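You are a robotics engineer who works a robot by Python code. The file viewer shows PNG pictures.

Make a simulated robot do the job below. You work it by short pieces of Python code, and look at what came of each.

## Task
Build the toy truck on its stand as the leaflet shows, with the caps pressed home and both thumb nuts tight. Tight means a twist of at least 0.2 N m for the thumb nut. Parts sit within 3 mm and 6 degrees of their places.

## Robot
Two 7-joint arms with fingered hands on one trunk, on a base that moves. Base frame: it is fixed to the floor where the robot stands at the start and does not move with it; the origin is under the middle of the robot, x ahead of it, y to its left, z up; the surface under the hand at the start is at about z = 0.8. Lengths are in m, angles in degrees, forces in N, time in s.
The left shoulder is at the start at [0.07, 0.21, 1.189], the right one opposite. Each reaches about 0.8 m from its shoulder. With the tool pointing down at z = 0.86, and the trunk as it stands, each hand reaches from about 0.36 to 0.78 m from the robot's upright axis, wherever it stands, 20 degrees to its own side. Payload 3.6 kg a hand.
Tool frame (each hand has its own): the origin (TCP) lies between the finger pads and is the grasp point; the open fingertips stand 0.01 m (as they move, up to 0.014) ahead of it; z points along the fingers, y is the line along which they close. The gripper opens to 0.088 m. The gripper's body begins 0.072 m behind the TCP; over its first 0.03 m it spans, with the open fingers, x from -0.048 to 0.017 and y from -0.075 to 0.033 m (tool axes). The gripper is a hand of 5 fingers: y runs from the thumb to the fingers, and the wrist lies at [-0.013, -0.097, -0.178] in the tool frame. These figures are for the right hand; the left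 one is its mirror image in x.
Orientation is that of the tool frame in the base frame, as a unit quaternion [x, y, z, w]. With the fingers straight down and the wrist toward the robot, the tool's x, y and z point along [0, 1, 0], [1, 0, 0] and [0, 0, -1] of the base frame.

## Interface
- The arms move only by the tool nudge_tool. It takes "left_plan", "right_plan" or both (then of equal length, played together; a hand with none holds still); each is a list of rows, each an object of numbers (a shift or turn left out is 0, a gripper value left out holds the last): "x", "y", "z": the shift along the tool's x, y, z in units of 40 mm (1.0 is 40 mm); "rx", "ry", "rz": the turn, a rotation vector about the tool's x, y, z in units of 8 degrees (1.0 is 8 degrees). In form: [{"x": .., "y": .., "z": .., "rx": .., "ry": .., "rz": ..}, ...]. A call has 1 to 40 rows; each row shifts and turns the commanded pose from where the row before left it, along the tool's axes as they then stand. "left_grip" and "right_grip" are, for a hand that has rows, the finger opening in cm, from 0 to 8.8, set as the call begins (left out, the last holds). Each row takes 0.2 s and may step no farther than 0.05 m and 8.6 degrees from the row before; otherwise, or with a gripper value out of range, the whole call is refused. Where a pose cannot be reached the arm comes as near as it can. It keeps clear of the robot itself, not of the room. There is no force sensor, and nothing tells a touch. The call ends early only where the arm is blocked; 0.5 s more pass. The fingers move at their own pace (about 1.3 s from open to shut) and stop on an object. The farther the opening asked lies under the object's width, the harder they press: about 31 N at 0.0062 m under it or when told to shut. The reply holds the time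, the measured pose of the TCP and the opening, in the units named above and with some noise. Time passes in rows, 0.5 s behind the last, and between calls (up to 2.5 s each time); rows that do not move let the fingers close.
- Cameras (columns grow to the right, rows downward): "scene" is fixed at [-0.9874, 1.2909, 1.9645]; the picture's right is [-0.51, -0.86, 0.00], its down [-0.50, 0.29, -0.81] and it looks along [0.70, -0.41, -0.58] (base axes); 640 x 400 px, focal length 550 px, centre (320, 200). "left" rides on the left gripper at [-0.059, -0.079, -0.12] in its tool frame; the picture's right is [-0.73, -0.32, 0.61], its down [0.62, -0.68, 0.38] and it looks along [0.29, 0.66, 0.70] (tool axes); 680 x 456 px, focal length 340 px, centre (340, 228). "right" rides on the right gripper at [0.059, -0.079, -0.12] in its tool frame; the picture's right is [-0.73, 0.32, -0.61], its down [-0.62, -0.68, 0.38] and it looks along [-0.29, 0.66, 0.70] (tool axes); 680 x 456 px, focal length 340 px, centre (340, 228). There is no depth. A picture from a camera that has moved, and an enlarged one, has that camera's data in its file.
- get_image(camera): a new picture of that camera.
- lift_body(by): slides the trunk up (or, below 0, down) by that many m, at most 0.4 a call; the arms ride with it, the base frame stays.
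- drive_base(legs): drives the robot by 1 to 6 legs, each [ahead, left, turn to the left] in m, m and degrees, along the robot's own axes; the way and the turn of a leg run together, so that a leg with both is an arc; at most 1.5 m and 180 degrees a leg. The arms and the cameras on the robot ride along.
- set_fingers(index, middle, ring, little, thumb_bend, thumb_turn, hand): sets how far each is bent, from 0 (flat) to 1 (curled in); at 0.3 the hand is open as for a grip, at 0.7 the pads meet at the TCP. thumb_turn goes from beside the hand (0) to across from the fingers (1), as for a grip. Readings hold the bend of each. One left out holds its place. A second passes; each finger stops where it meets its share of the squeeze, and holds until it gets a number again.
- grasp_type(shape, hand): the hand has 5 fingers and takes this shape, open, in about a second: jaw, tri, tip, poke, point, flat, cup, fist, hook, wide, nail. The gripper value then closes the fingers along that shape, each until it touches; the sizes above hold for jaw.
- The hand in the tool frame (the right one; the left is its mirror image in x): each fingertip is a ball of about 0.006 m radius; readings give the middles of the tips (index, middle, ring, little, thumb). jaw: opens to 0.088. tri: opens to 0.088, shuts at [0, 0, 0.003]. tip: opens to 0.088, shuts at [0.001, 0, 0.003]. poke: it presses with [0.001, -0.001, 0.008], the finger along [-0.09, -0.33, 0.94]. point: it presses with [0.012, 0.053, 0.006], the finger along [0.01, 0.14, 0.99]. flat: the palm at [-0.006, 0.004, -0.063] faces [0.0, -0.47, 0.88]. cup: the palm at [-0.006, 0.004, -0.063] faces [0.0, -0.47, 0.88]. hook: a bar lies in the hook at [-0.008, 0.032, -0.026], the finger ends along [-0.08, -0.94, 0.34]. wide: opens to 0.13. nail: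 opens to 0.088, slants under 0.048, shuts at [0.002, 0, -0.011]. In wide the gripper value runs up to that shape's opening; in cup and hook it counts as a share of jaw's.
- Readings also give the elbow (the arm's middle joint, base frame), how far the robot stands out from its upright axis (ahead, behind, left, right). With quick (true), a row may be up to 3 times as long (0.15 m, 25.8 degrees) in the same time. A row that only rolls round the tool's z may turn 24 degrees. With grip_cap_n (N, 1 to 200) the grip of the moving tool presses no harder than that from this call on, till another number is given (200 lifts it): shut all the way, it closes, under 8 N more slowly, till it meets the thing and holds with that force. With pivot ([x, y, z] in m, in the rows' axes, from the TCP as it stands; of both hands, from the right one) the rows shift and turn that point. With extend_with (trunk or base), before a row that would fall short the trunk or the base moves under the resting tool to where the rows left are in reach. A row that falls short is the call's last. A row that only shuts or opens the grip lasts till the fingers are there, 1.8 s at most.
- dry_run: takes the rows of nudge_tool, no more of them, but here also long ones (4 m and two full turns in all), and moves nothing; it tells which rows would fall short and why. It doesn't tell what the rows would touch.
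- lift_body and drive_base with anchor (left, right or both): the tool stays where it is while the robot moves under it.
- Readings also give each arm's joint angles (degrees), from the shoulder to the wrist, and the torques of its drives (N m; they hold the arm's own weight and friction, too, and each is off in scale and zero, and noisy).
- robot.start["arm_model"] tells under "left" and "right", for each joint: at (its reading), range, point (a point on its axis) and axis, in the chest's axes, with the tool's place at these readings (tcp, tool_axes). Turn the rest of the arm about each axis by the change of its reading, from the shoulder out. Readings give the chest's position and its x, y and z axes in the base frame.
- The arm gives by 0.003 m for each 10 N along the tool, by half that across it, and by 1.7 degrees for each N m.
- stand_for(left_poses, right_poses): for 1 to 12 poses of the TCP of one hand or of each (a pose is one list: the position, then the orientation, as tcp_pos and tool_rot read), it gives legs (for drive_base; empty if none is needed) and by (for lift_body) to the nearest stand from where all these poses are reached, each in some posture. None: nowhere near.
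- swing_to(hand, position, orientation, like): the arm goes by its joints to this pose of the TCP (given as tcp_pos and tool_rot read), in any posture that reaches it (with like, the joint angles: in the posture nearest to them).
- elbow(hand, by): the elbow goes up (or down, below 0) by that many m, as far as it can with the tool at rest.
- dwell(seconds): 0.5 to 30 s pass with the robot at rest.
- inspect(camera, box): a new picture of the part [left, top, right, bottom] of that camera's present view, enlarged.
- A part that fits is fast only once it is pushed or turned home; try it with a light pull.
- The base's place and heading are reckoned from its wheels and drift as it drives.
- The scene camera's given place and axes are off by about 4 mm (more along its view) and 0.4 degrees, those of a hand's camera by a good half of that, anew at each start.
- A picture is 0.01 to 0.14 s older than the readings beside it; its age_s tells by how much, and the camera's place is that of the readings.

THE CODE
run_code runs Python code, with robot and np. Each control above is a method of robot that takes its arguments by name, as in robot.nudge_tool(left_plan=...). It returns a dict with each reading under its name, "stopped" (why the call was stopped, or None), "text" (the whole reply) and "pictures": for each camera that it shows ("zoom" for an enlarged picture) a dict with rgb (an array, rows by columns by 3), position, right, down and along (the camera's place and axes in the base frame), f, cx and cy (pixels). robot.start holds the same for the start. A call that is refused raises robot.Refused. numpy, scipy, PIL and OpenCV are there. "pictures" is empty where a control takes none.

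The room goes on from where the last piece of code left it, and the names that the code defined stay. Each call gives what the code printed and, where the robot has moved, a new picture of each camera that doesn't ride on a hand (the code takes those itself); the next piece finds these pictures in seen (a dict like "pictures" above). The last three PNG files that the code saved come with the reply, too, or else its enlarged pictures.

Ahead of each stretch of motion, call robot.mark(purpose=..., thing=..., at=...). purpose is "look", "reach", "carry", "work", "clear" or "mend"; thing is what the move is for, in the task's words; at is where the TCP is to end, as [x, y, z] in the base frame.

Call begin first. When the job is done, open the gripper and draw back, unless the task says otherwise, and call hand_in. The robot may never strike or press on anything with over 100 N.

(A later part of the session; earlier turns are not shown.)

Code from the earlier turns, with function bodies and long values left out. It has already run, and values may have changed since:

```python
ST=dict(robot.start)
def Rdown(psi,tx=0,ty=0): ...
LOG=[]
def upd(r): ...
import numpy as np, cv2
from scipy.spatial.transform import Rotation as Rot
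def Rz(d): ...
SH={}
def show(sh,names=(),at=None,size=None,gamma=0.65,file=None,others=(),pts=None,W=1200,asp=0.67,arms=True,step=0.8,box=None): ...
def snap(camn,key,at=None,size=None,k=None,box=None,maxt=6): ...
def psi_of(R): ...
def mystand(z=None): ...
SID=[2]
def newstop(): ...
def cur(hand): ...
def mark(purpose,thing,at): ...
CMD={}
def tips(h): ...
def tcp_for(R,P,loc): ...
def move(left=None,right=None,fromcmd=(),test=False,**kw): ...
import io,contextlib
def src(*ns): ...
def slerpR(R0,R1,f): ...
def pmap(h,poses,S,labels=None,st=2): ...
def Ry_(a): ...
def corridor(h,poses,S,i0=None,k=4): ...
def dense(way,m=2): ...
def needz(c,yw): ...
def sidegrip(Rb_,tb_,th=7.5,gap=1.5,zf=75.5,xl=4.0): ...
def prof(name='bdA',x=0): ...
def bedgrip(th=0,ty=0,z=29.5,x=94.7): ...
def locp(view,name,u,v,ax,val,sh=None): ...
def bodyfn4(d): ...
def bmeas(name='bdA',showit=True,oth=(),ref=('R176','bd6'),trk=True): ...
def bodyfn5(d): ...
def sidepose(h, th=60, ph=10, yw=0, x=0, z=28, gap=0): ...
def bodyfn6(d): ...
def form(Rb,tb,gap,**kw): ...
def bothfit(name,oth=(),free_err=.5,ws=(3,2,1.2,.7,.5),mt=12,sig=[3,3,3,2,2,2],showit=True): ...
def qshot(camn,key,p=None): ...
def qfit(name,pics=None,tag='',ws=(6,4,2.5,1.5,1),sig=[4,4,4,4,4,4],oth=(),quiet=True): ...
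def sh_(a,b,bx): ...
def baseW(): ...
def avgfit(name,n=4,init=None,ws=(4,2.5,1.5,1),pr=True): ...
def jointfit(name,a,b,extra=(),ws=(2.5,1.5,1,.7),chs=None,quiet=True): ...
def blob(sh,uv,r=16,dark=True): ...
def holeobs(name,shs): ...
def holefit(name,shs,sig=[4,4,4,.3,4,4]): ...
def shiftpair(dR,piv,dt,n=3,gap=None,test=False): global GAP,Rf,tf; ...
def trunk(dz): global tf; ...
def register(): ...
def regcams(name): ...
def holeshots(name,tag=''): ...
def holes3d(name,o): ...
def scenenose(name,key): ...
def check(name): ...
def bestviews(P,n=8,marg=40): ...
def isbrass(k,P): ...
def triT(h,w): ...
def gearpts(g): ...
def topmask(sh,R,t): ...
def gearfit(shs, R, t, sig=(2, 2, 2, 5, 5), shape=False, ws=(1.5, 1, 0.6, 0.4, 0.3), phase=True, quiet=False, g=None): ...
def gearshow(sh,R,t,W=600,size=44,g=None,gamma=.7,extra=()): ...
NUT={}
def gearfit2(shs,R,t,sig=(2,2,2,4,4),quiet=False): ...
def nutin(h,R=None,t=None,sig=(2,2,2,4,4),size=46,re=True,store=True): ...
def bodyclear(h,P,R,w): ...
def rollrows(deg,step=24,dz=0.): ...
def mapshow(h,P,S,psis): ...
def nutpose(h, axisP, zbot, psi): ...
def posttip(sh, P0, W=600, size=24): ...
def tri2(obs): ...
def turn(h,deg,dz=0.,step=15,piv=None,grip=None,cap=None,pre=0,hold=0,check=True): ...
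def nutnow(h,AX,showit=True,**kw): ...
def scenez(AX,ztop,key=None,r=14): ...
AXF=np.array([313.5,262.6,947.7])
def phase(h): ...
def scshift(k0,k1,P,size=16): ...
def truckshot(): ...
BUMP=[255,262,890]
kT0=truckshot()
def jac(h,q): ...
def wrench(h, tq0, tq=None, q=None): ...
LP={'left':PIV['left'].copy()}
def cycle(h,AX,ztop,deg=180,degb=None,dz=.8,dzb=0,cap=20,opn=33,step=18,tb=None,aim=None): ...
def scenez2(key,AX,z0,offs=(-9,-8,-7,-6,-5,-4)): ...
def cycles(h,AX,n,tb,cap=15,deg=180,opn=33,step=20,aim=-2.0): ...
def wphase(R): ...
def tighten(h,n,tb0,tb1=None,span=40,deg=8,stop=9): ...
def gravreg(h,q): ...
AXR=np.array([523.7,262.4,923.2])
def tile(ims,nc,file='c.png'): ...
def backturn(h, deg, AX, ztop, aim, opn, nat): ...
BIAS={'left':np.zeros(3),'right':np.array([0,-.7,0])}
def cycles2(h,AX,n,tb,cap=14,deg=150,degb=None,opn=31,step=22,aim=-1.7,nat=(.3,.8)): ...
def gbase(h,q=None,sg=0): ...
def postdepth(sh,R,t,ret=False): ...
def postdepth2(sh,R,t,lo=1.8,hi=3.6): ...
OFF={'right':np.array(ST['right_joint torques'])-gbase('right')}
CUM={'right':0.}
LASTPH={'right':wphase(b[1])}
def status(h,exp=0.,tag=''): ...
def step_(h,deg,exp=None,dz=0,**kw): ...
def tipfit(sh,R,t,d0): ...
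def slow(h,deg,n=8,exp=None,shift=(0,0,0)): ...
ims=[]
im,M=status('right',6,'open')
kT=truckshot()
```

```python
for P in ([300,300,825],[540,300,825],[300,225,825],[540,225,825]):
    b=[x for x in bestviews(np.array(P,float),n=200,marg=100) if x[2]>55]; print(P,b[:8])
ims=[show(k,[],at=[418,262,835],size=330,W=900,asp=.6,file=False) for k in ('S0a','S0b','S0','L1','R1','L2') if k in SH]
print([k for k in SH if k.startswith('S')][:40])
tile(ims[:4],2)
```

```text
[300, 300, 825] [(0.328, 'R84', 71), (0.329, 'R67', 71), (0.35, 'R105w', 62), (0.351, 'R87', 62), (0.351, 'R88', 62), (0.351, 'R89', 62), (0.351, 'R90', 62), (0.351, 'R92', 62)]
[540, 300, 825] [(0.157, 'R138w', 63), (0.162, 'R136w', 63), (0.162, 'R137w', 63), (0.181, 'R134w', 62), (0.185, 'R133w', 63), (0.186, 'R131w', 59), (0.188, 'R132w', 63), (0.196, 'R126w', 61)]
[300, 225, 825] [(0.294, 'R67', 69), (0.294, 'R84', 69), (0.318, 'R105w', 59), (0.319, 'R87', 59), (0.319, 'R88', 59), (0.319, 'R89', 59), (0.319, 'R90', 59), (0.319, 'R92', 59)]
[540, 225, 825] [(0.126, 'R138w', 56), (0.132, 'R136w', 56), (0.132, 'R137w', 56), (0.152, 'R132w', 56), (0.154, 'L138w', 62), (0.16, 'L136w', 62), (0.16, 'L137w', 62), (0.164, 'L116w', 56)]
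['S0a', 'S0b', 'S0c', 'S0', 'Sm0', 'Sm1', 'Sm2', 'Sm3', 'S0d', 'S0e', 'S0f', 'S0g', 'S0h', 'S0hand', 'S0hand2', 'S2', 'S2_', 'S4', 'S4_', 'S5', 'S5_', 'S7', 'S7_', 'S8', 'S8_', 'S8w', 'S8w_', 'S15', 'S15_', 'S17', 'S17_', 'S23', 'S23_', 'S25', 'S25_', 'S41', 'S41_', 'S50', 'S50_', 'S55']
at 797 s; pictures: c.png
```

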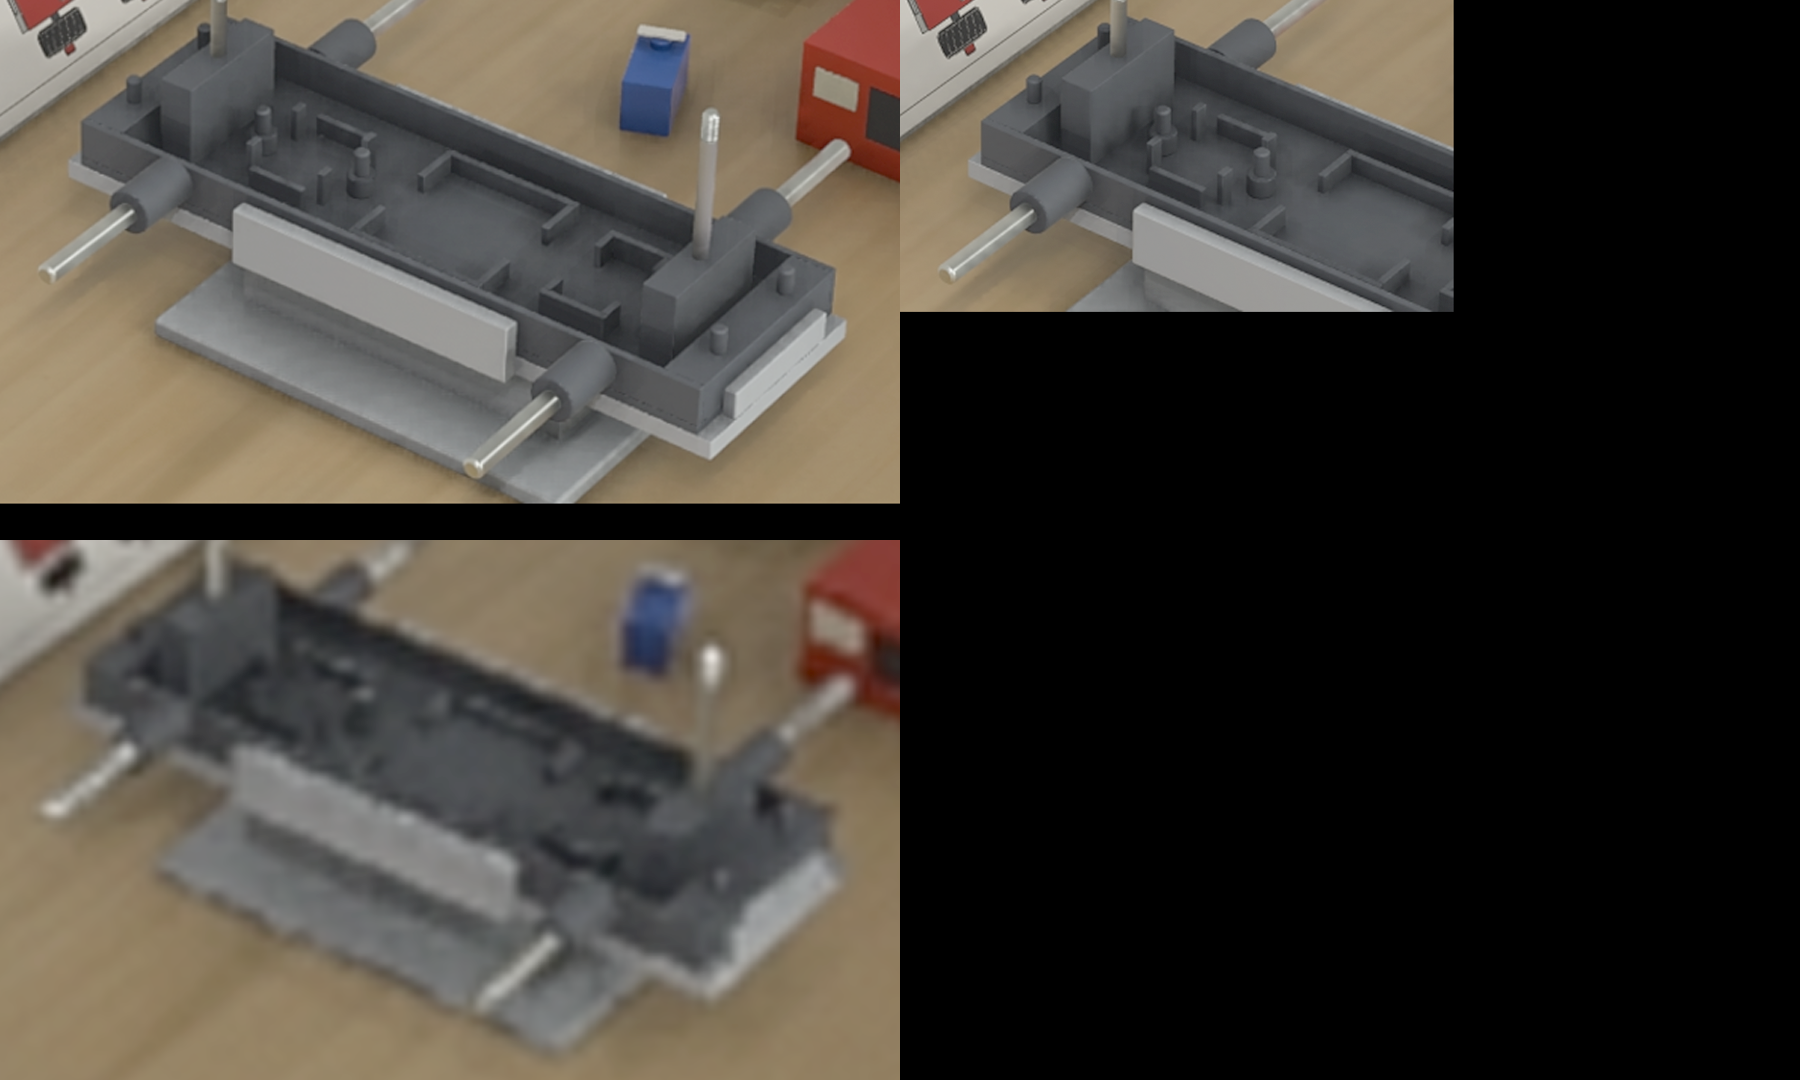

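```python
Rt,tt=cur('right'); NR=Rt@NUT['right'][1]+tt; print('nut top',NR.round(2))
Rg=Rdown(58); Pg=tcp_for(Rg,np.array([NR[0],NR[1],925.8]),[0,.4,11.5]); R0,t0=CMD['right']
mark('reach','rear thumb nut',Pg-[0,0,4])
move(right=[(np.array([Pg[0],Pg[1],Pg[2]-3]),slerpR(R0,Rg,.3)),(Pg,Rg)],fromcmd=['right'],rg=30,n=7)
a=nutin('right',np.eye(3),np.array([NR[0],NR[1],925.8]),sig=(2,2,2,.3,.3)); print('phase %.1f'%wphase(a[1]))
move(right=[],rg=13,n=0); tp=tips('right'); b=nutin('right',a[1],a[2],sig=(1,1,1,.3,.3)); d=tp[[0,1,4]]-b[2]; print('r',np.hypot(d[:,0],d[:,1]).round(1),'h',d[:,2].round(1))
snap('left','L%d'%SID[0],at=AXR,size=60,maxt=2)
tile([gearshow(*a,size=60,W=480),gearshow(*b,size=60,W=480),show('L%d'%SID[0],[],at=AXR,size=60,W=600,asp=.8,file=False)],3)
```

```text
nut top [524.4  261.37 925.68]
right rows 7 at [523.2 261.9 937.7] off [-1.   0.8  0.4] deg [-0.03 -0.25  0.14] w 31.1 q [81.4, 17.6, -132.6, 87.6, 27.4, -16.0, 68.9]
stop 289 t 798.5 chest z 1.39
gear n=111 med 0.002 top [523.36 262.04 925.61] axis [ 0.09 -0.03] phase 1.1 
right nut top in tool [-0.    0.22 12.13] axis in tool [-0.33  0.13] tips below top [ -9.3  -8.7 -10. ] w 0.0311
phase 1.1
right rows 1 at [523.3 261.8 937.7] off [ 0.1 -0.  -0. ] deg [-0.02  0.03 -0.03] w 13.0 q [81.5, 17.5, -132.6, 87.6, 27.5, -15.9, 69.0]
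stop 290 t 799.8 chest z 1.39
right tips tool [[7.1, 10.8, 2.0], [-6.9, 10.3, 2.0], [-20.8, -5.5, -47.4], [0.2, -7.9, 0.9]] bend [0.67, 0.67, 0.95, 0.96, 0.65, 1.0]
gear n=47 med 0.009 top [523.38 262.03 925.46] axis [ 0.17 -0.01] phase 1.0 
right nut top in tool [ 0.07  0.21 12.25] axis in tool [-0.36  0.15] tips below top [-10.2 -10.3 -11.3] w 0.013
r [12.7 12.2  8.1] h [10.2 10.3 11.3]
at 800 s; pictures: scene, c.png
```

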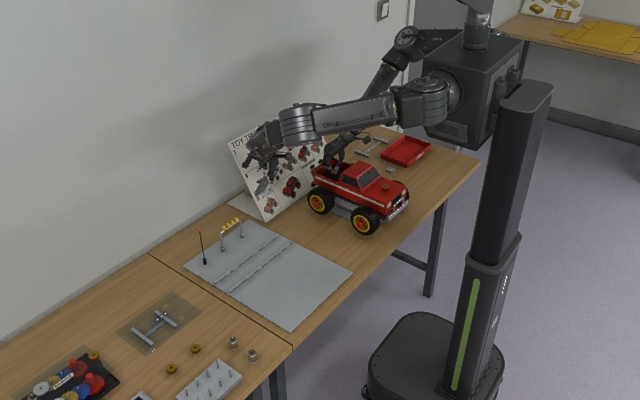

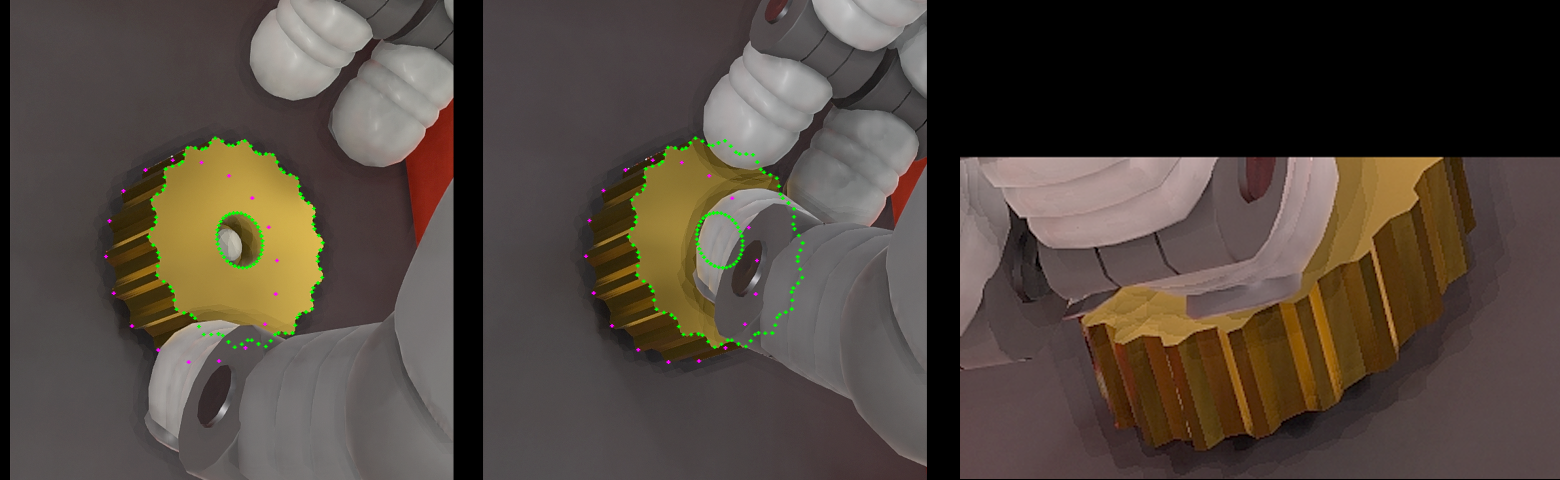

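```python
def circ(h):
    p=np.array(ST[h+'_fingertips'])[[0,1,4],:2]*1000; A=2*(p[1:]-p[0]); c=np.linalg.solve(A,(p[1:]**2).sum(1)-(p[0]**2).sum()); return c,np.linalg.norm(p[0]-c)
move(right=[],rg=20,n=0); tp=tips('right'); b=nutin('right',a[1],a[2],sig=(1,1,1,.3,.3)); d=tp[[0,1,4]]-b[2]; print('r',np.hypot(d[:,0],d[:,1]).round(1),'h',d[:,2].round(1),circ('right'))
snap('left','L%d'%SID[0],at=AXR,size=60,maxt=2)
tile([gearshow(*b,size=60,W=600,extra=[tp[[0,1,4]]]),show('L%d'%SID[0],[],at=AXR,size=60,W=600,asp=.8,file=False)],3)
```

```text
right rows 1 at [523.3 261.8 937.7] off [ 0. -0.  0.] deg [ 0.  0. -0.] w 20.2 q [81.5, 17.5, -132.6, 87.6, 27.5, -15.9, 69.0]
stop 291 t 800.4 chest z 1.39
right tips tool [[7.7, 15.4, 3.2], [-6.8, 15.3, 3.1], [-21.5, -4.8, -45.9], [0.6, -15.6, 2.4]] bend [0.61, 0.62, 0.95, 0.96, 0.61, 1.0]
gear n=96 med 0.006 top [523.34 262.02 925.51] axis [0.05 0.03] phase 1.0 
right nut top in tool [ 0.1   0.19 12.2 ] axis in tool [-0.24  0.13] tips below top [-9.  -9.2 -9.8] w 0.0202
r [17.  16.6 15.8] h [9.  9.1 9.8] (array([0.5509, 0.7243]), np.float64(16.32439155043716))
at 800 s; pictures: scene, c.png
```

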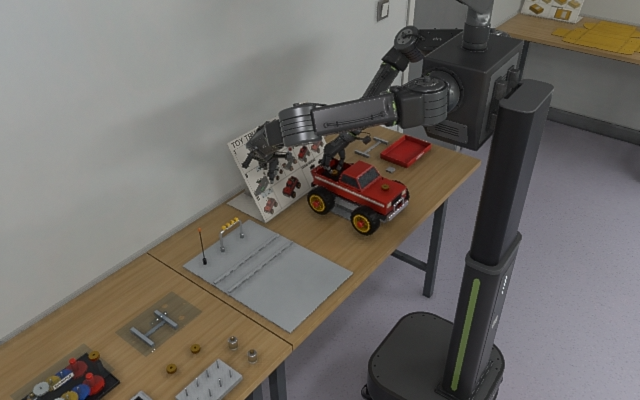

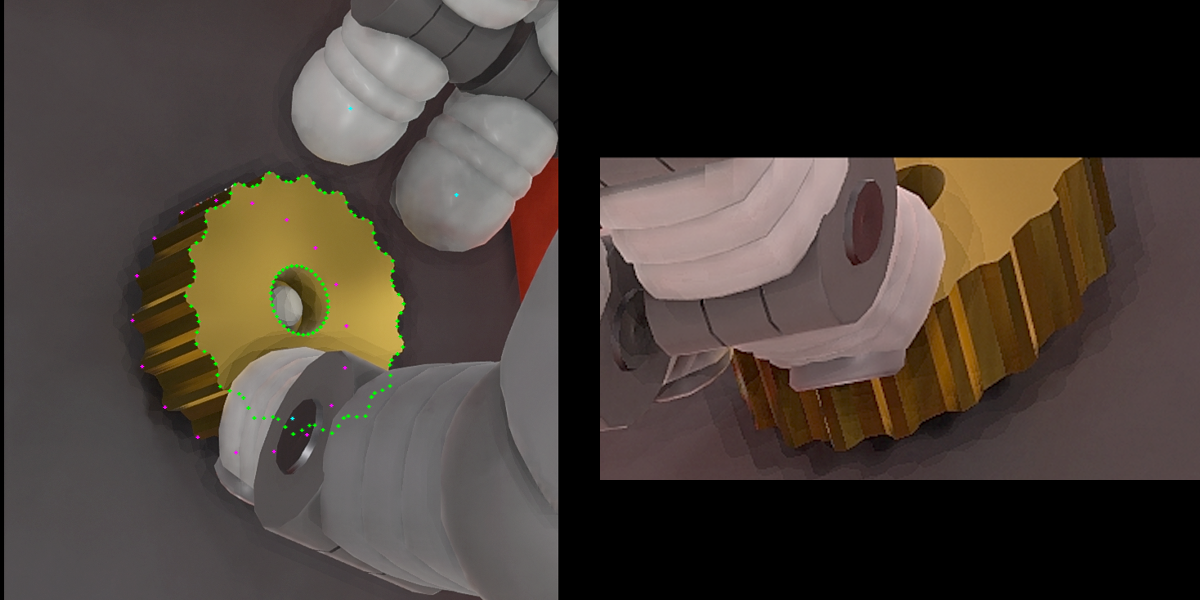

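```python
move(right=[],rg=16.8,n=0); tp=tips('right'); b=nutin('right',a[1],a[2],sig=(1,1,1,.3,.3)); d=tp[[0,1,4]]-b[2]; print('r',np.hypot(d[:,0],d[:,1]).round(1),'h',d[:,2].round(1),circ('right'))
snap('left','L%d'%SID[0],at=AXR,size=60,maxt=2)
tile([gearshow(*b,size=60,W=600,extra=[tp[[0,1,4]]]),show('L%d'%SID[0],[],at=AXR,size=60,W=600,asp=.8,file=False)],3)
```

```text
right rows 1 at [523.3 261.8 937.7] off [-0. -0. -0.] deg [-0.  0.  0.] w 16.5 q [81.5, 17.5, -132.6, 87.6, 27.5, -15.9, 69.0]
stop 292 t 801.2 chest z 1.39
right tips tool [[8.2, 14.9, 4.5], [-6.8, 15.3, 3.1], [-20.3, -6.4, -46.4], [0.4, -13.6, 2.1]] bend [0.62, 0.62, 0.95, 0.96, 0.62, 1.0]
gear n=79 med 0.006 top [523.41 262.04 925.43] axis [ 0.09 -0.04] phase 1.0 
right nut top in tool [ 0.05  0.24 12.28] axis in tool [-0.31  0.09] tips below top [ -7.8  -9.2 -10.2] w 0.0165
r [16.8 16.5 13.9] h [ 7.8  9.2 10.2] (array([0.3435, 1.7328]), np.float64(15.332924063838483))
at 801 s; pictures: scene, c.png
```

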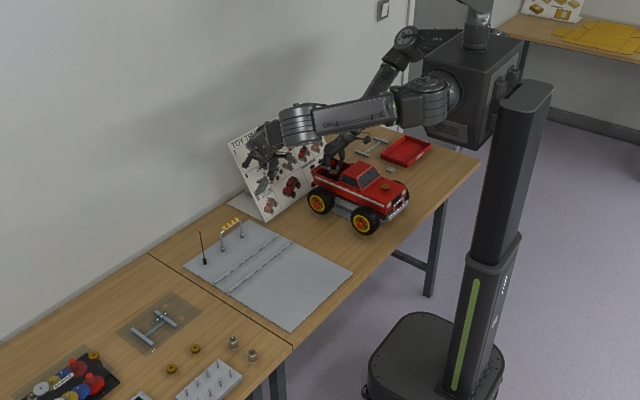

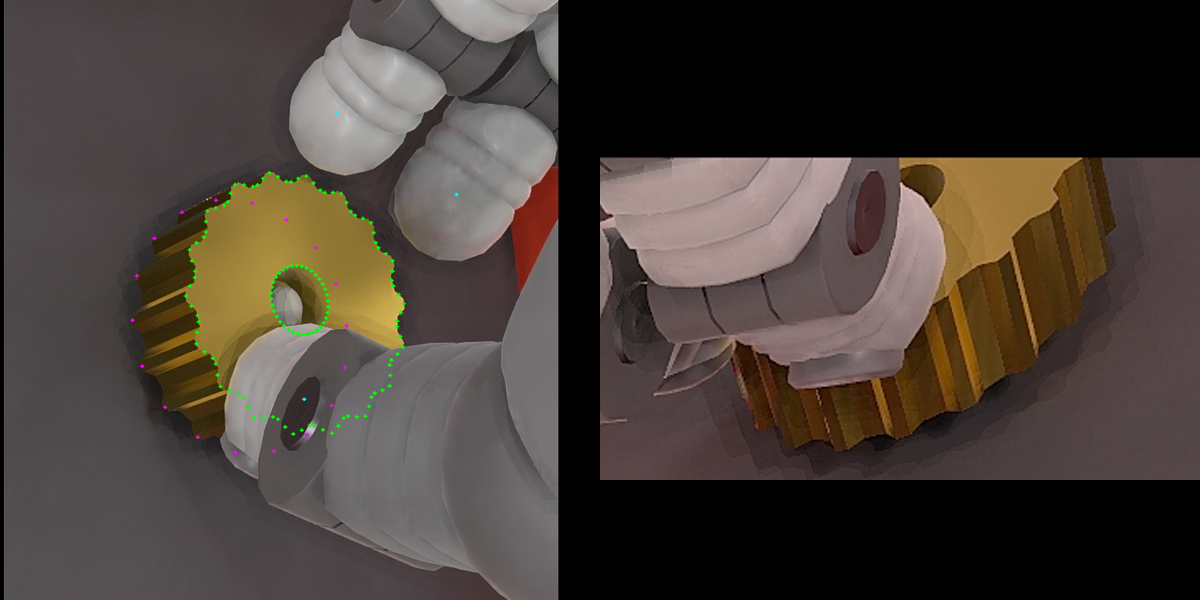

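```python
OFF['right']=np.array(ST['right_joint torques'])-gbase('right'); print(OFF['right'].round(2))
R0,t0=CMD['right']; sh=R0@np.array([-.2,-1.3,0]); mark('work','rear thumb nut',t0+sh-[0,0,7])
move(right=[(t0+sh+[0,0,-3],R0),(t0+sh+[0,0,-12],R0,3)],fromcmd=['right'],rg=13.4,pre=1,n=5)
CUM['right']=110.4; LASTPH['right']=1.0
def status2(h,exp,NP):
    Rt,tt=cur(h); Rw=Rz(LASTPH[h]-exp)
    with contextlib.redirect_stdout(io.StringIO()) as b_:
        b=nutin(h,Rw,np.array([NP[0],NP[1],NP[2]]),sig=(1.5,1.5,1.5,.2,.2)); x=wrench(h,gbase(h)+OFF[h])
    ph=wphase(b[1]); d=(LASTPH[h]-ph-exp+10)%20-10+exp; CUM[h]+=d; LASTPH[h]=ph
    tp=np.array(ST[h+'_fingertips'])[[0,1,4]]*1000; dd=tp[:,:2]-NUT[h][1][:2]; F_=Rt.T@Rz(mystand()[3])@x[:3]; Mn=-x[5]-(NUT[h][1][0]*F_[1]-NUT[h][1][1]*F_[0])/1000
    print('psi %.1f'%psi_of(Rt),'nut +%.1f = %.1f'%(d,CUM[h]),'top',b[2].round(1),'in tool',NUT[h][1].round(1),'lead',((np.degrees(np.arctan2(dd[:,1],dd[:,0]))-[90,90,-90]+180)%360-180).round(),'r',np.hypot(*dd.T).round(1),'h',(NUT[h][1][2]-tp[:,2]).round(1),'Ftool',F_.round(1),'twist %.2f'%Mn,'off',(Rt.T@(tt-CMD[h][1])).round(1),'w %.1f'%(ST[h+'_grip_width']*1000),b_.getvalue()[:22].strip(),ST[h+'_joint torques'])
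    return gearshow(*b,size=56,W=450),Mn,F_
NP=np.array([523.4,262.0,925.5]); im,M,F_=status2('right',0,NP)
snap('left','L%d'%SID[0],at=AXR,size=60,maxt=2); tile([im,show('L%d'%SID[0],[],at=AXR,size=60,W=600,asp=.75,file=False)],2)
```

```text
[-0.1  -0.05 -0.16 -0.09  0.03 -0.    0.  ]
right rows 6 at [524.1 262.4 934.1] off [0.4 2.6 8.8] deg [ 0.04 -0.65  0.08] w 14.4 q [80.4, 17.3, -132.2, 86.2, 27.1, -15.4, 68.6]
stop 293 t 802.8 chest z 1.3914
psi 58.1 nut +0.1 = 110.5 top [524.2 261.7 925.1] in tool [-0.4 -0.6  9. ] lead [-29.  32.   3.] r [14.8 13.9 12.8] h [5.1 6.3 7.9] Ftool [ 0.7 -1.7 23.1] twist -0.00 off [ 0.9  2.5 -8.8] w 14.4 gear n=50 med 0.004 to [3.27, 1.03, -3.88, -1.51, 0.48, -0.51, -0.21]
at 803 s; pictures: scene, c.png
```

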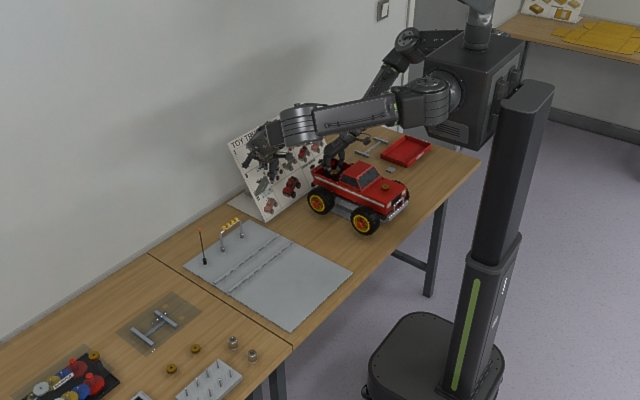

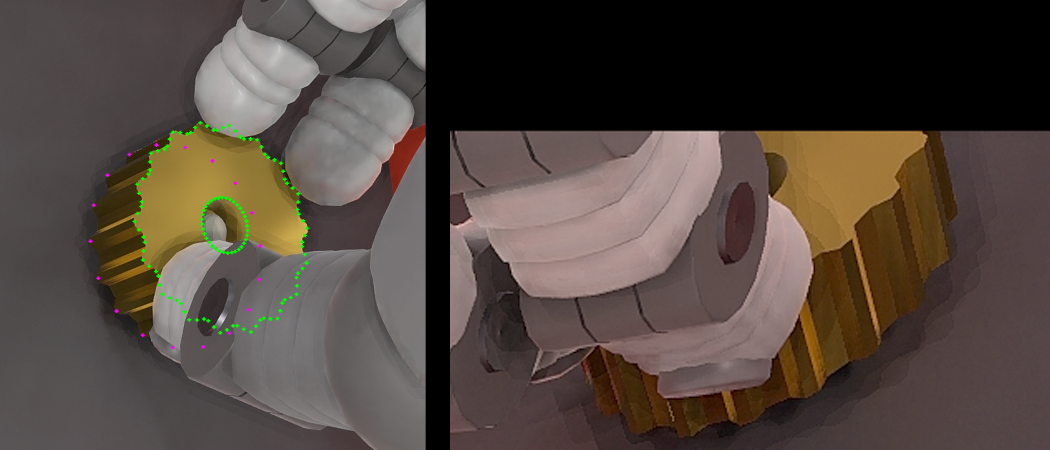

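```python
R0,t0=CMD['right']
move(right=[(t0+[0,0,-6],R0)],fromcmd=['right'],n=3,quiet=True); ims=[status2('right',0,NP)[0]]
def slow2(h,deg,NP,n=4,exp=None,dz=0.):
    R0,t0=CMD[h]; piv=(R0.T@(np.array([NP[0],NP[1],0])-cur(h)[1]))*[1,1,0]*0+LP[h]; w=np.linspace(1.4,.6,n); w/=w.sum()
    upd(robot.nudge_tool(**{h+'_plan':[{'rz':float(deg*x/8),'z':float(dz*x/40)} for x in w],'pivot':[float(x)/1000 for x in piv]})); newstop()
    R1=R0@Rz(deg); CMD[h]=(R1,t0+R0@piv-R1@piv+R0[:,2]*dz); return status2(h,deg/2 if exp is None else exp,NP)
Rt,tt=cur('right'); LP['right']=(CMD['right'][0].T@(Rt@NUT['right'][1]+tt-CMD['right'][1]))*[1,1,0]*.5+NUT['right'][1]*[1,1,0]*.5; print('pivot',LP['right'].round(1))
for i in range(2): ims.append(slow2('right',8,NP)[0])
kT=truckshot(); print('bumper shift',scshift('S197',kT,BUMP,40)); tile(ims,3)
```

```text
psi 58.1 nut +-0.0 = 110.5 top [524.7 262.4 924.5] in tool [-0.2 -1.7  8.9] lead [-27.  29.   3.] r [15.7 14.3 11.9] h [5.  6.6 7.1] Ftool [ 3.2 -3.3 36.1] twist 0.03 off [  0.6   4.5 -14.1] w 14.5 gear n=56 med 0.006 to [-3.61, 1.22, -8.38, -0.32, 0.7, -0.77, -0.22]
pivot [0.1 0.5 0. ]
psi 50.6 nut +0.3 = 110.7 top [524.3 262.5 925.5] in tool [-1.6 -1.1  9.6] lead [-32.  22.  -1.] r [15.8 14.5 11.5] h [5.7 6.4 6. ] Ftool [ 0.1 -2.4 39.3] twist 0.15 off [  2.6   3.7 -15.8] w 11.5 gear n=51 med 0.004 to [-3.37, 2.79, -9.5, -2.63, 1.38, -1.1, -0.22]
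psi 42.6 nut +0.9 = 111.7 top [524.5 262.  924.9] in tool [-2.8 -1.6  9.2] lead [-34.  16.  16.] r [16.9 14.6 12.4] h [5.3 7.1 7.2] Ftool [-1.2 -2.  36.1] twist 0.27 off [  3.6   3.8 -14.7] w 13.9 gear n=48 med 0.014 to [-2.62, 4.21, -7.86, -3.09, 1.56, -1.09, -0.14]
bumper shift [-1.3   0.91  0.96]
at 807 s; pictures: scene, c.png
```

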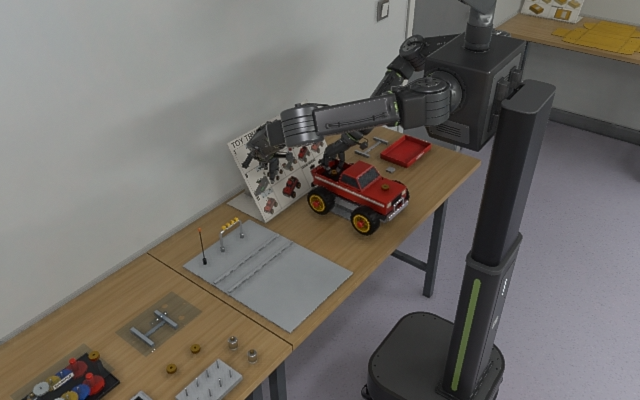

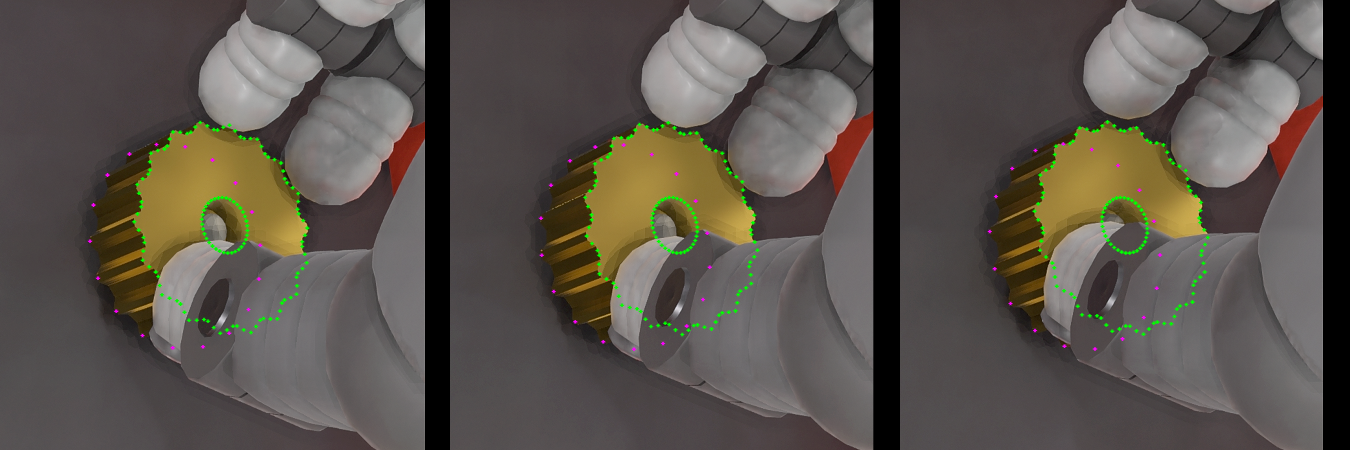

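```python
R0,t0=CMD['right']; Rt,tt=cur('right')
mark('clear','rear thumb nut',tt+[0,0,3])
Pg=tcp_for(R0,np.array([524.0,262.2,925.5]),[0,.4,11.5])
move(right=[(Pg,R0)],fromcmd=['right'],n=4)
print('free',ST['right_joint torques'],(np.array(ST['right_joint torques'])-gbase('right')).round(2))
a=nutin('right',Rz(0),np.array([524.0,262.2,925.5]),sig=(2,2,2,.3,.3)); print('phase %.1f'%wphase(a[1]))
for l in LOG[-42:]:
    if 'right_joint angles' in l:
        q=l['right_joint angles']; R_=Rot.from_quat(l['right_tool_rot']).as_matrix(); ps=np.degrees(np.arctan2(R_[1,1],R_[0,1]))-21.7
        print('%.0f psi %5.1f w %4.1f'%(l['t'],ps,l['right_grip_width']*1000),np.round(q).astype(int).tolist(),(np.array(l['right_joint torques'])-gbase('right',q)).round(2).tolist())
tile([gearshow(*a,size=60,W=400)],1)
```

```text
right rows 4 at [523.1 262.8 937. ] off [-0.6  0.9  0. ] deg [ 0.04 -0.3   0.08] w 11.7 q [74.8, 20.6, -123.1, 91.2, 23.5, -32.8, 77.3]
stop 297 t 808.1 chest z 1.39
free [12.38, 0.46, 5.02, -0.75, -0.12, 0.27, -0.08] [ 0.12 -0.08 -0.12 -0.34  0.11  0.05 -0.02]
gear n=58 med 0.006 top [524.17 261.37 925.58] axis [-0.07  0.01] phase 0.5 
right nut top in tool [-1.73 -0.24 11.44] axis in tool [-0.12  0.21] tips below top [-7.6 -7.3 -7.6] w 0.0117
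phase 0.5
747 psi 140.6 w 31.2 [71, -1, -128, 37, -30, 66, 58] [-0.75, -0.59, -0.06, -0.12, -0.05, 0.05, 0.04]
750 psi  -9.5 w 17.6 [67, 11, -117, 87, 26, -73, 117] [-1.32, -1.45, 0.08, 0.72, 0.32, 0.13, 0.05]
754 psi 140.6 w 30.8 [70, -1, -126, 35, -33, 68, 58] [-0.44, -0.39, 0.14, 0.26, -0.02, -0.05, -0.02]
757 psi  -9.5 w 16.1 [67, 11, -117, 87, 27, -72, 116] [-0.88, -2.14, 0.7, 1.22, 0.16, 0.28, 0.06]
760 psi 140.6 w 31.3 [70, -3, -128, 33, -30, 68, 57] [-0.64, -0.49, -0.39, -0.19, -0.03, 0.04, 0.02]
761 psi 140.6 w 29.3 [70, -2, -128, 33, -30, 68, 57] [0.1, 0.29, -0.15, 0.35, 0.02, -0.06, 0.02]
764 psi  95.7 w 16.3 [75, 15, -125, 68, -39, 26, 101] [-0.85, -0.0, -0.09, 1.09, 0.13, 0.27, 0.11]
764 psi  83.6 w 16.2 [78, 15, -132, 74, -37, 13, 113] [-0.69, -0.99, -0.64, 1.16, 0.19, 0.3, 0.1]
765 psi  71.5 w 16.1 [84, 12, -142, 80, -31, -1, 124] [-0.9, -1.43, -0.25, 1.71, 0.22, 0.41, 0.15]
766 psi  59.8 w 16.0 [86, 8, -147, 84, -13, -12, 121] [-0.55, -1.52, 0.19, 1.69, 0.1, 0.46, 0.08]
767 psi  51.6 w 16.0 [87, 8, -147, 87, -1, -19, 116] [-0.58, -1.35, 0.38, 1.66, 0.16, 0.43, 0.06]
768 psi  43.7 w 16.0 [86, 8, -146, 89, 6, -26, 115] [-0.81, -1.29, 0.22, 1.39, 0.16, 0.4, 0.14]
769 psi  35.8 w 16.3 [84, 9, -142, 90, 14, -33, 112] [-1.56, -1.04, 0.14, 1.56, 0.29, 0.4, 0.05]
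770 psi  27.8 w 16.3 [82, 10, -138, 91, 18, -40, 111] [-1.6, -0.89, 0.63, 1.88, 0.29, 0.54, 0.16]
771 psi  19.9 w 16.4 [79, 11, -134, 91, 21, -48, 111] [-1.7, -1.58, 0.32, 1.55, 0.41, 0.42, 0.06]
772 psi  11.8 w 16.4 [75, 12, -128, 90, 23, -55, 111] [-0.72, -0.37, -0.02, 0.88, 0.43, 0.31, 0.05]
773 psi   4.0 w 16.6 [72, 12, -124, 90, 25, -62, 112] [-1.59, -1.82, 0.28, 1.24, 0.47, 0.33, 0.14]
773 psi  -4.0 w 16.7 [68, 12, -118, 88, 25, -69, 113] [-1.74, -1.94, 0.18, 1.12, 0.51, 0.3, 0.13]
776 psi  70.5 w 31.4 [84, 12, -141, 81, 22, -2, 72] [-0.53, -0.44, -0.24, -0.28, 0.04, 0.06, 0.01]
778 psi  70.5 w 16.9 [83, 12, -141, 81, 22, -2, 71] [-0.28, -0.69, 0.2, -0.35, 0.0, 0.02, 0.0]
779 psi  62.9 w 13.8 [82, 14, -137, 83, 23, -10, 73] [-0.25, 0.09, 0.39, 0.34, 0.03, 0.11, 0.05]
780 psi  54.9 w 15.1 [79, 17, -132, 86, 23, -18, 76] [-1.25, 0.28, -0.59, 0.1, 0.13, 0.06, 0.03]
781 psi  54.7 w  0.0 [79, 17, -132, 86, 23, -18, 76] [-1.78, 3.03, -3.48, 1.04, 0.34, -0.3, -0.13]
783 psi  54.7 w 36.7 [79, 17, -132, 86, 23, -18, 76] [-0.18, -0.31, -0.1, -0.27, 0.04, 0.05, 0.01]
784 psi  54.7 w 29.7 [79, 17, -132, 86, 23, -18, 76] [0.31, 0.52, -0.14, 0.21, 0.0, -0.01, -0.01]
785 psi  54.7 w 15.4 [79, 17, -132, 86, 23, -18, 76] [1.57, -0.04, 1.15, -1.24, -0.13, -0.22, 0.0]
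788 psi  49.0 w 15.7 [77, 18, -129, 88, 23, -24, 78] [1.94, -1.12, 1.48, 0.08, -0.06, 0.25, 0.11]
789 psi  42.9 w 15.3 [75, 19, -126, 89, 21, -31, 81] [-0.83, -0.34, 0.37, 0.91, 0.09, 0.25, 0.15]
790 psi  37.2 w 15.4 [73, 19, -124, 90, 21, -36, 84] [-0.27, -0.27, 0.85, 0.06, 0.12, 0.15, 0.17]
792 psi  30.7 w 15.2 [72, 19, -121, 91, 20, -42, 88] [0.95, -2.19, 1.64, 1.16, -0.08, 0.43, 0.25]
793 psi  25.1 w 15.1 [70, 19, -119, 91, 20, -47, 91] [0.64, -2.37, 2.13, 1.19, -0.24, 0.41, 0.28]
794 psi  18.8 w 10.0 [68, 18, -117, 91, 20, -53, 95] [-4.17, 4.06, -4.61, 0.65, 1.42, -1.01, -0.33]
796 psi  18.8 w 35.6 [68, 18, -117, 91, 20, -53, 95] [0.15, 0.47, 0.42, -0.38, -0.25, -0.09, 0.05]
798 psi  58.5 w 31.1 [81, 18, -133, 88, 27, -16, 69] [0.23, -0.44, -0.24, -0.37, 0.06, -0.0, -0.04]
800 psi  58.5 w 13.0 [82, 18, -133, 88, 28, -16, 69] [-0.12, 0.07, -0.05, -0.08, 0.02, -0.0, 0.02]
800 psi  58.5 w 20.2 [82, 18, -133, 88, 28, -16, 69] [-0.18, -0.05, -0.12, -0.12, 0.02, 0.01, 0.0]
801 psi  58.5 w 16.5 [82, 18, -133, 88, 28, -16, 69] [-0.1, -0.05, -0.16, -0.09, 0.03, -0.0, 0.0]
803 psi  58.5 w 14.4 [80, 17, -132, 86, 27, -15, 69] [-9.56, 0.46, -8.65, -0.3, 0.57, -0.8, -0.15]
804 psi  58.4 w 14.5 [80, 17, -132, 86, 27, -15, 68] [-16.49, 0.66, -13.13, 0.93, 0.79, -1.05, -0.16]
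806 psi  50.9 w 11.5 [77, 19, -127, 88, 24, -24, 73] [-15.93, 2.24, -14.47, -1.83, 1.54, -1.35, -0.16]
807 psi  43.1 w 13.9 [74, 20, -123, 90, 23, -31, 77] [-14.94, 3.69, -12.97, -2.63, 1.78, -1.31, -0.08]
808 psi  42.4 w 11.7 [75, 21, -123, 91, 24, -33, 77] [0.12, -0.08, -0.12, -0.34, 0.11, 0.05, -0.02]
at 808 s; pictures: scene, c.png
```

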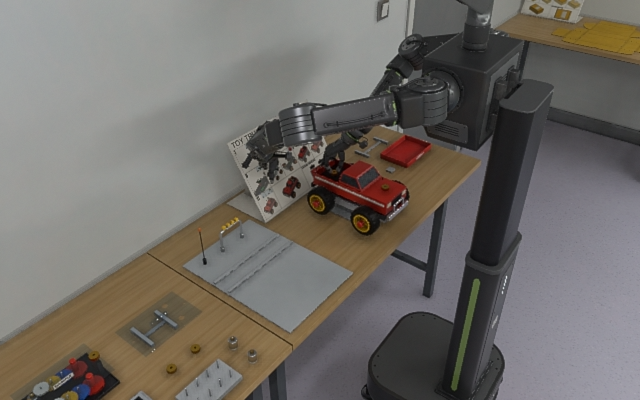

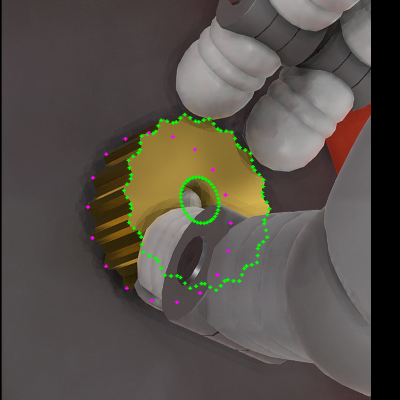

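```python
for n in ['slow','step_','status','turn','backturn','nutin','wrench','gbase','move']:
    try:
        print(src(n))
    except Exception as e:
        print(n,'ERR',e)
print(cur('right'),cur('left'))
print(LP,CUM,LASTPH,OFF,AXF,AXR,BIAS)
```

```text
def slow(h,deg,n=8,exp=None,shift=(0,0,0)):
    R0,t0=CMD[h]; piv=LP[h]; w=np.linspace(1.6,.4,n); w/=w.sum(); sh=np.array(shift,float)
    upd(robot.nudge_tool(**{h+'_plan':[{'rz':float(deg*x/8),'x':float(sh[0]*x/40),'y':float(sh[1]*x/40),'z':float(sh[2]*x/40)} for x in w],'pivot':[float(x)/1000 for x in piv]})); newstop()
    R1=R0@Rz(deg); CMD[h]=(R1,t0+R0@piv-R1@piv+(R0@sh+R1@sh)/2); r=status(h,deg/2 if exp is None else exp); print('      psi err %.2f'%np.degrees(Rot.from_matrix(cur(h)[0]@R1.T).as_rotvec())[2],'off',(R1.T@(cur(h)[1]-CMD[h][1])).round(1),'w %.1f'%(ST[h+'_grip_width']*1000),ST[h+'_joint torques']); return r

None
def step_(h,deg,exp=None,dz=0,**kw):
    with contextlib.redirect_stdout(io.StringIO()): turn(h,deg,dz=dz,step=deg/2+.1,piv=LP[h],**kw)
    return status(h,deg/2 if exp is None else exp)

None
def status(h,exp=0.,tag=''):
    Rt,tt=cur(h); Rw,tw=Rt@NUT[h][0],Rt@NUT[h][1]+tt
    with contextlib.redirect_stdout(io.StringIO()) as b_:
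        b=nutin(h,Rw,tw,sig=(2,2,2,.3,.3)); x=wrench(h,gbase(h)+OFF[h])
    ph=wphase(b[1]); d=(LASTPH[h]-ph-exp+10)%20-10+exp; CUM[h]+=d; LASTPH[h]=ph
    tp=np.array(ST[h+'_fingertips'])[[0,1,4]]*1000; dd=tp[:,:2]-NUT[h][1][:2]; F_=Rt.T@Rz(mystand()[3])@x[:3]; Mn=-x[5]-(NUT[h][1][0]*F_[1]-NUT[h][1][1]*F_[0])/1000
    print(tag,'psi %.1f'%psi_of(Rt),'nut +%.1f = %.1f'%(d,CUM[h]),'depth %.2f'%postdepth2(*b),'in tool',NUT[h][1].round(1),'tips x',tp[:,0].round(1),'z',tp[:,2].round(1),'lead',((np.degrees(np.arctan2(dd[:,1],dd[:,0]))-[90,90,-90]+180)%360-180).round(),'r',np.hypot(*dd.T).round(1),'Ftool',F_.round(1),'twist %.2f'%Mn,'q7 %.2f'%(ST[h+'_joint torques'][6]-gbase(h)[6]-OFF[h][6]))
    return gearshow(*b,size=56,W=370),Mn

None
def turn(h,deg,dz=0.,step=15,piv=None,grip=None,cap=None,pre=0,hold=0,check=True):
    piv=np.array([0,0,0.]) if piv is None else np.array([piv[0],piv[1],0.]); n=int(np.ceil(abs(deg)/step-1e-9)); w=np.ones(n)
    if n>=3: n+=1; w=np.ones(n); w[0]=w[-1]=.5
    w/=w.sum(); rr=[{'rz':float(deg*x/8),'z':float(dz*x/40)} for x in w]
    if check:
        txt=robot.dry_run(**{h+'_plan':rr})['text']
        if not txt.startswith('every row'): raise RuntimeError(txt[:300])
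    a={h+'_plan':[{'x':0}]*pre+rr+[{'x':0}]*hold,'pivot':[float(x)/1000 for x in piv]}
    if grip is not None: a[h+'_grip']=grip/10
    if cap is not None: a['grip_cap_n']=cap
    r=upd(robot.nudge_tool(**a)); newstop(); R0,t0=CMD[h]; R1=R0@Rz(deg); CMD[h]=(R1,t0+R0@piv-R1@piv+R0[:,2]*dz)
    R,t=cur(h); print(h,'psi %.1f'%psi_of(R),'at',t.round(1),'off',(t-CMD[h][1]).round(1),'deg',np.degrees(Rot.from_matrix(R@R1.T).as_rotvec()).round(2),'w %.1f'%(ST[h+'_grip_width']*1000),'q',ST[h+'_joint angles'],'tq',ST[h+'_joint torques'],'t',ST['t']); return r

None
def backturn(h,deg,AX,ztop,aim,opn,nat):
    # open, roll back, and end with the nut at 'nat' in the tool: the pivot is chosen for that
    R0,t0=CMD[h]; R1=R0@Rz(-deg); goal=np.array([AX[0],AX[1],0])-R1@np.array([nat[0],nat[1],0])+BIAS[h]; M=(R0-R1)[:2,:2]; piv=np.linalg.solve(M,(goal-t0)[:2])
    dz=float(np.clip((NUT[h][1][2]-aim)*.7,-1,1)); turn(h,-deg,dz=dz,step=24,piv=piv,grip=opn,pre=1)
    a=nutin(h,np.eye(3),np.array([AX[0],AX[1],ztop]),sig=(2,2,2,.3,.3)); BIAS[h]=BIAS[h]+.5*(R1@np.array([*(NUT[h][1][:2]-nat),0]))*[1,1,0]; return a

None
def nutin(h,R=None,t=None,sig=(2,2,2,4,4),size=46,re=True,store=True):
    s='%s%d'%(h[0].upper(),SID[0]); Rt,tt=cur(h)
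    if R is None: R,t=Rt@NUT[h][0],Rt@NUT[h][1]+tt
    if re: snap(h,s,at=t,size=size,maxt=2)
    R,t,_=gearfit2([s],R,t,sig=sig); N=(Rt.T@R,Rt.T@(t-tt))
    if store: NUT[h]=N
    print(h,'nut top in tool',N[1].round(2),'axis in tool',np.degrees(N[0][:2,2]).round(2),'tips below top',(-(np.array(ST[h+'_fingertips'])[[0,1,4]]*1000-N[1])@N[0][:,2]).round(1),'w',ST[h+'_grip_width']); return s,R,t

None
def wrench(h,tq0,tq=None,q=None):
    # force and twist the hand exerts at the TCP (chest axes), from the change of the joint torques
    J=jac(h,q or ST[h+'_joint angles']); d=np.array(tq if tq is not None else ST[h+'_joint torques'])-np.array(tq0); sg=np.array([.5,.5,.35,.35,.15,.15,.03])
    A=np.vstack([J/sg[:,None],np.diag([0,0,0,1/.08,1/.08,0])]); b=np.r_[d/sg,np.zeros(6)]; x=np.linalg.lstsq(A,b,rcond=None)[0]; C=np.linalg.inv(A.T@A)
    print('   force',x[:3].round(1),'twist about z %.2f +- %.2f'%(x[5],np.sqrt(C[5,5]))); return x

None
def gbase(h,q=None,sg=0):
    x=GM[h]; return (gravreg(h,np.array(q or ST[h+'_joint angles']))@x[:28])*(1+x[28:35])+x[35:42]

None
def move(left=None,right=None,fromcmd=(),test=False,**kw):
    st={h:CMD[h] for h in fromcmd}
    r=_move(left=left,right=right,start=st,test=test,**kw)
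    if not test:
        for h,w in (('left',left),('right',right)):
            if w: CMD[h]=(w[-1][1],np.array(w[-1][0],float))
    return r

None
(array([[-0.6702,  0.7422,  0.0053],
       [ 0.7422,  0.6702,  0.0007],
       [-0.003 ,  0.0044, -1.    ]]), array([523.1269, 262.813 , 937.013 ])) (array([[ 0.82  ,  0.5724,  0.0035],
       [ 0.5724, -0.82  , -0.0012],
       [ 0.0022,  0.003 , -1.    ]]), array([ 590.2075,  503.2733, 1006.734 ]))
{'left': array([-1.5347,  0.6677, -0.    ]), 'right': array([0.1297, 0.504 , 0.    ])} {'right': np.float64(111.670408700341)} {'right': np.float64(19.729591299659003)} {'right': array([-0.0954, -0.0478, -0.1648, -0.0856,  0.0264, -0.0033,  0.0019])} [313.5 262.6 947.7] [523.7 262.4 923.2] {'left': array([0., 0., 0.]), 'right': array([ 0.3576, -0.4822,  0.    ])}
at 808 s; pictures: none, as the robot has not moved
```

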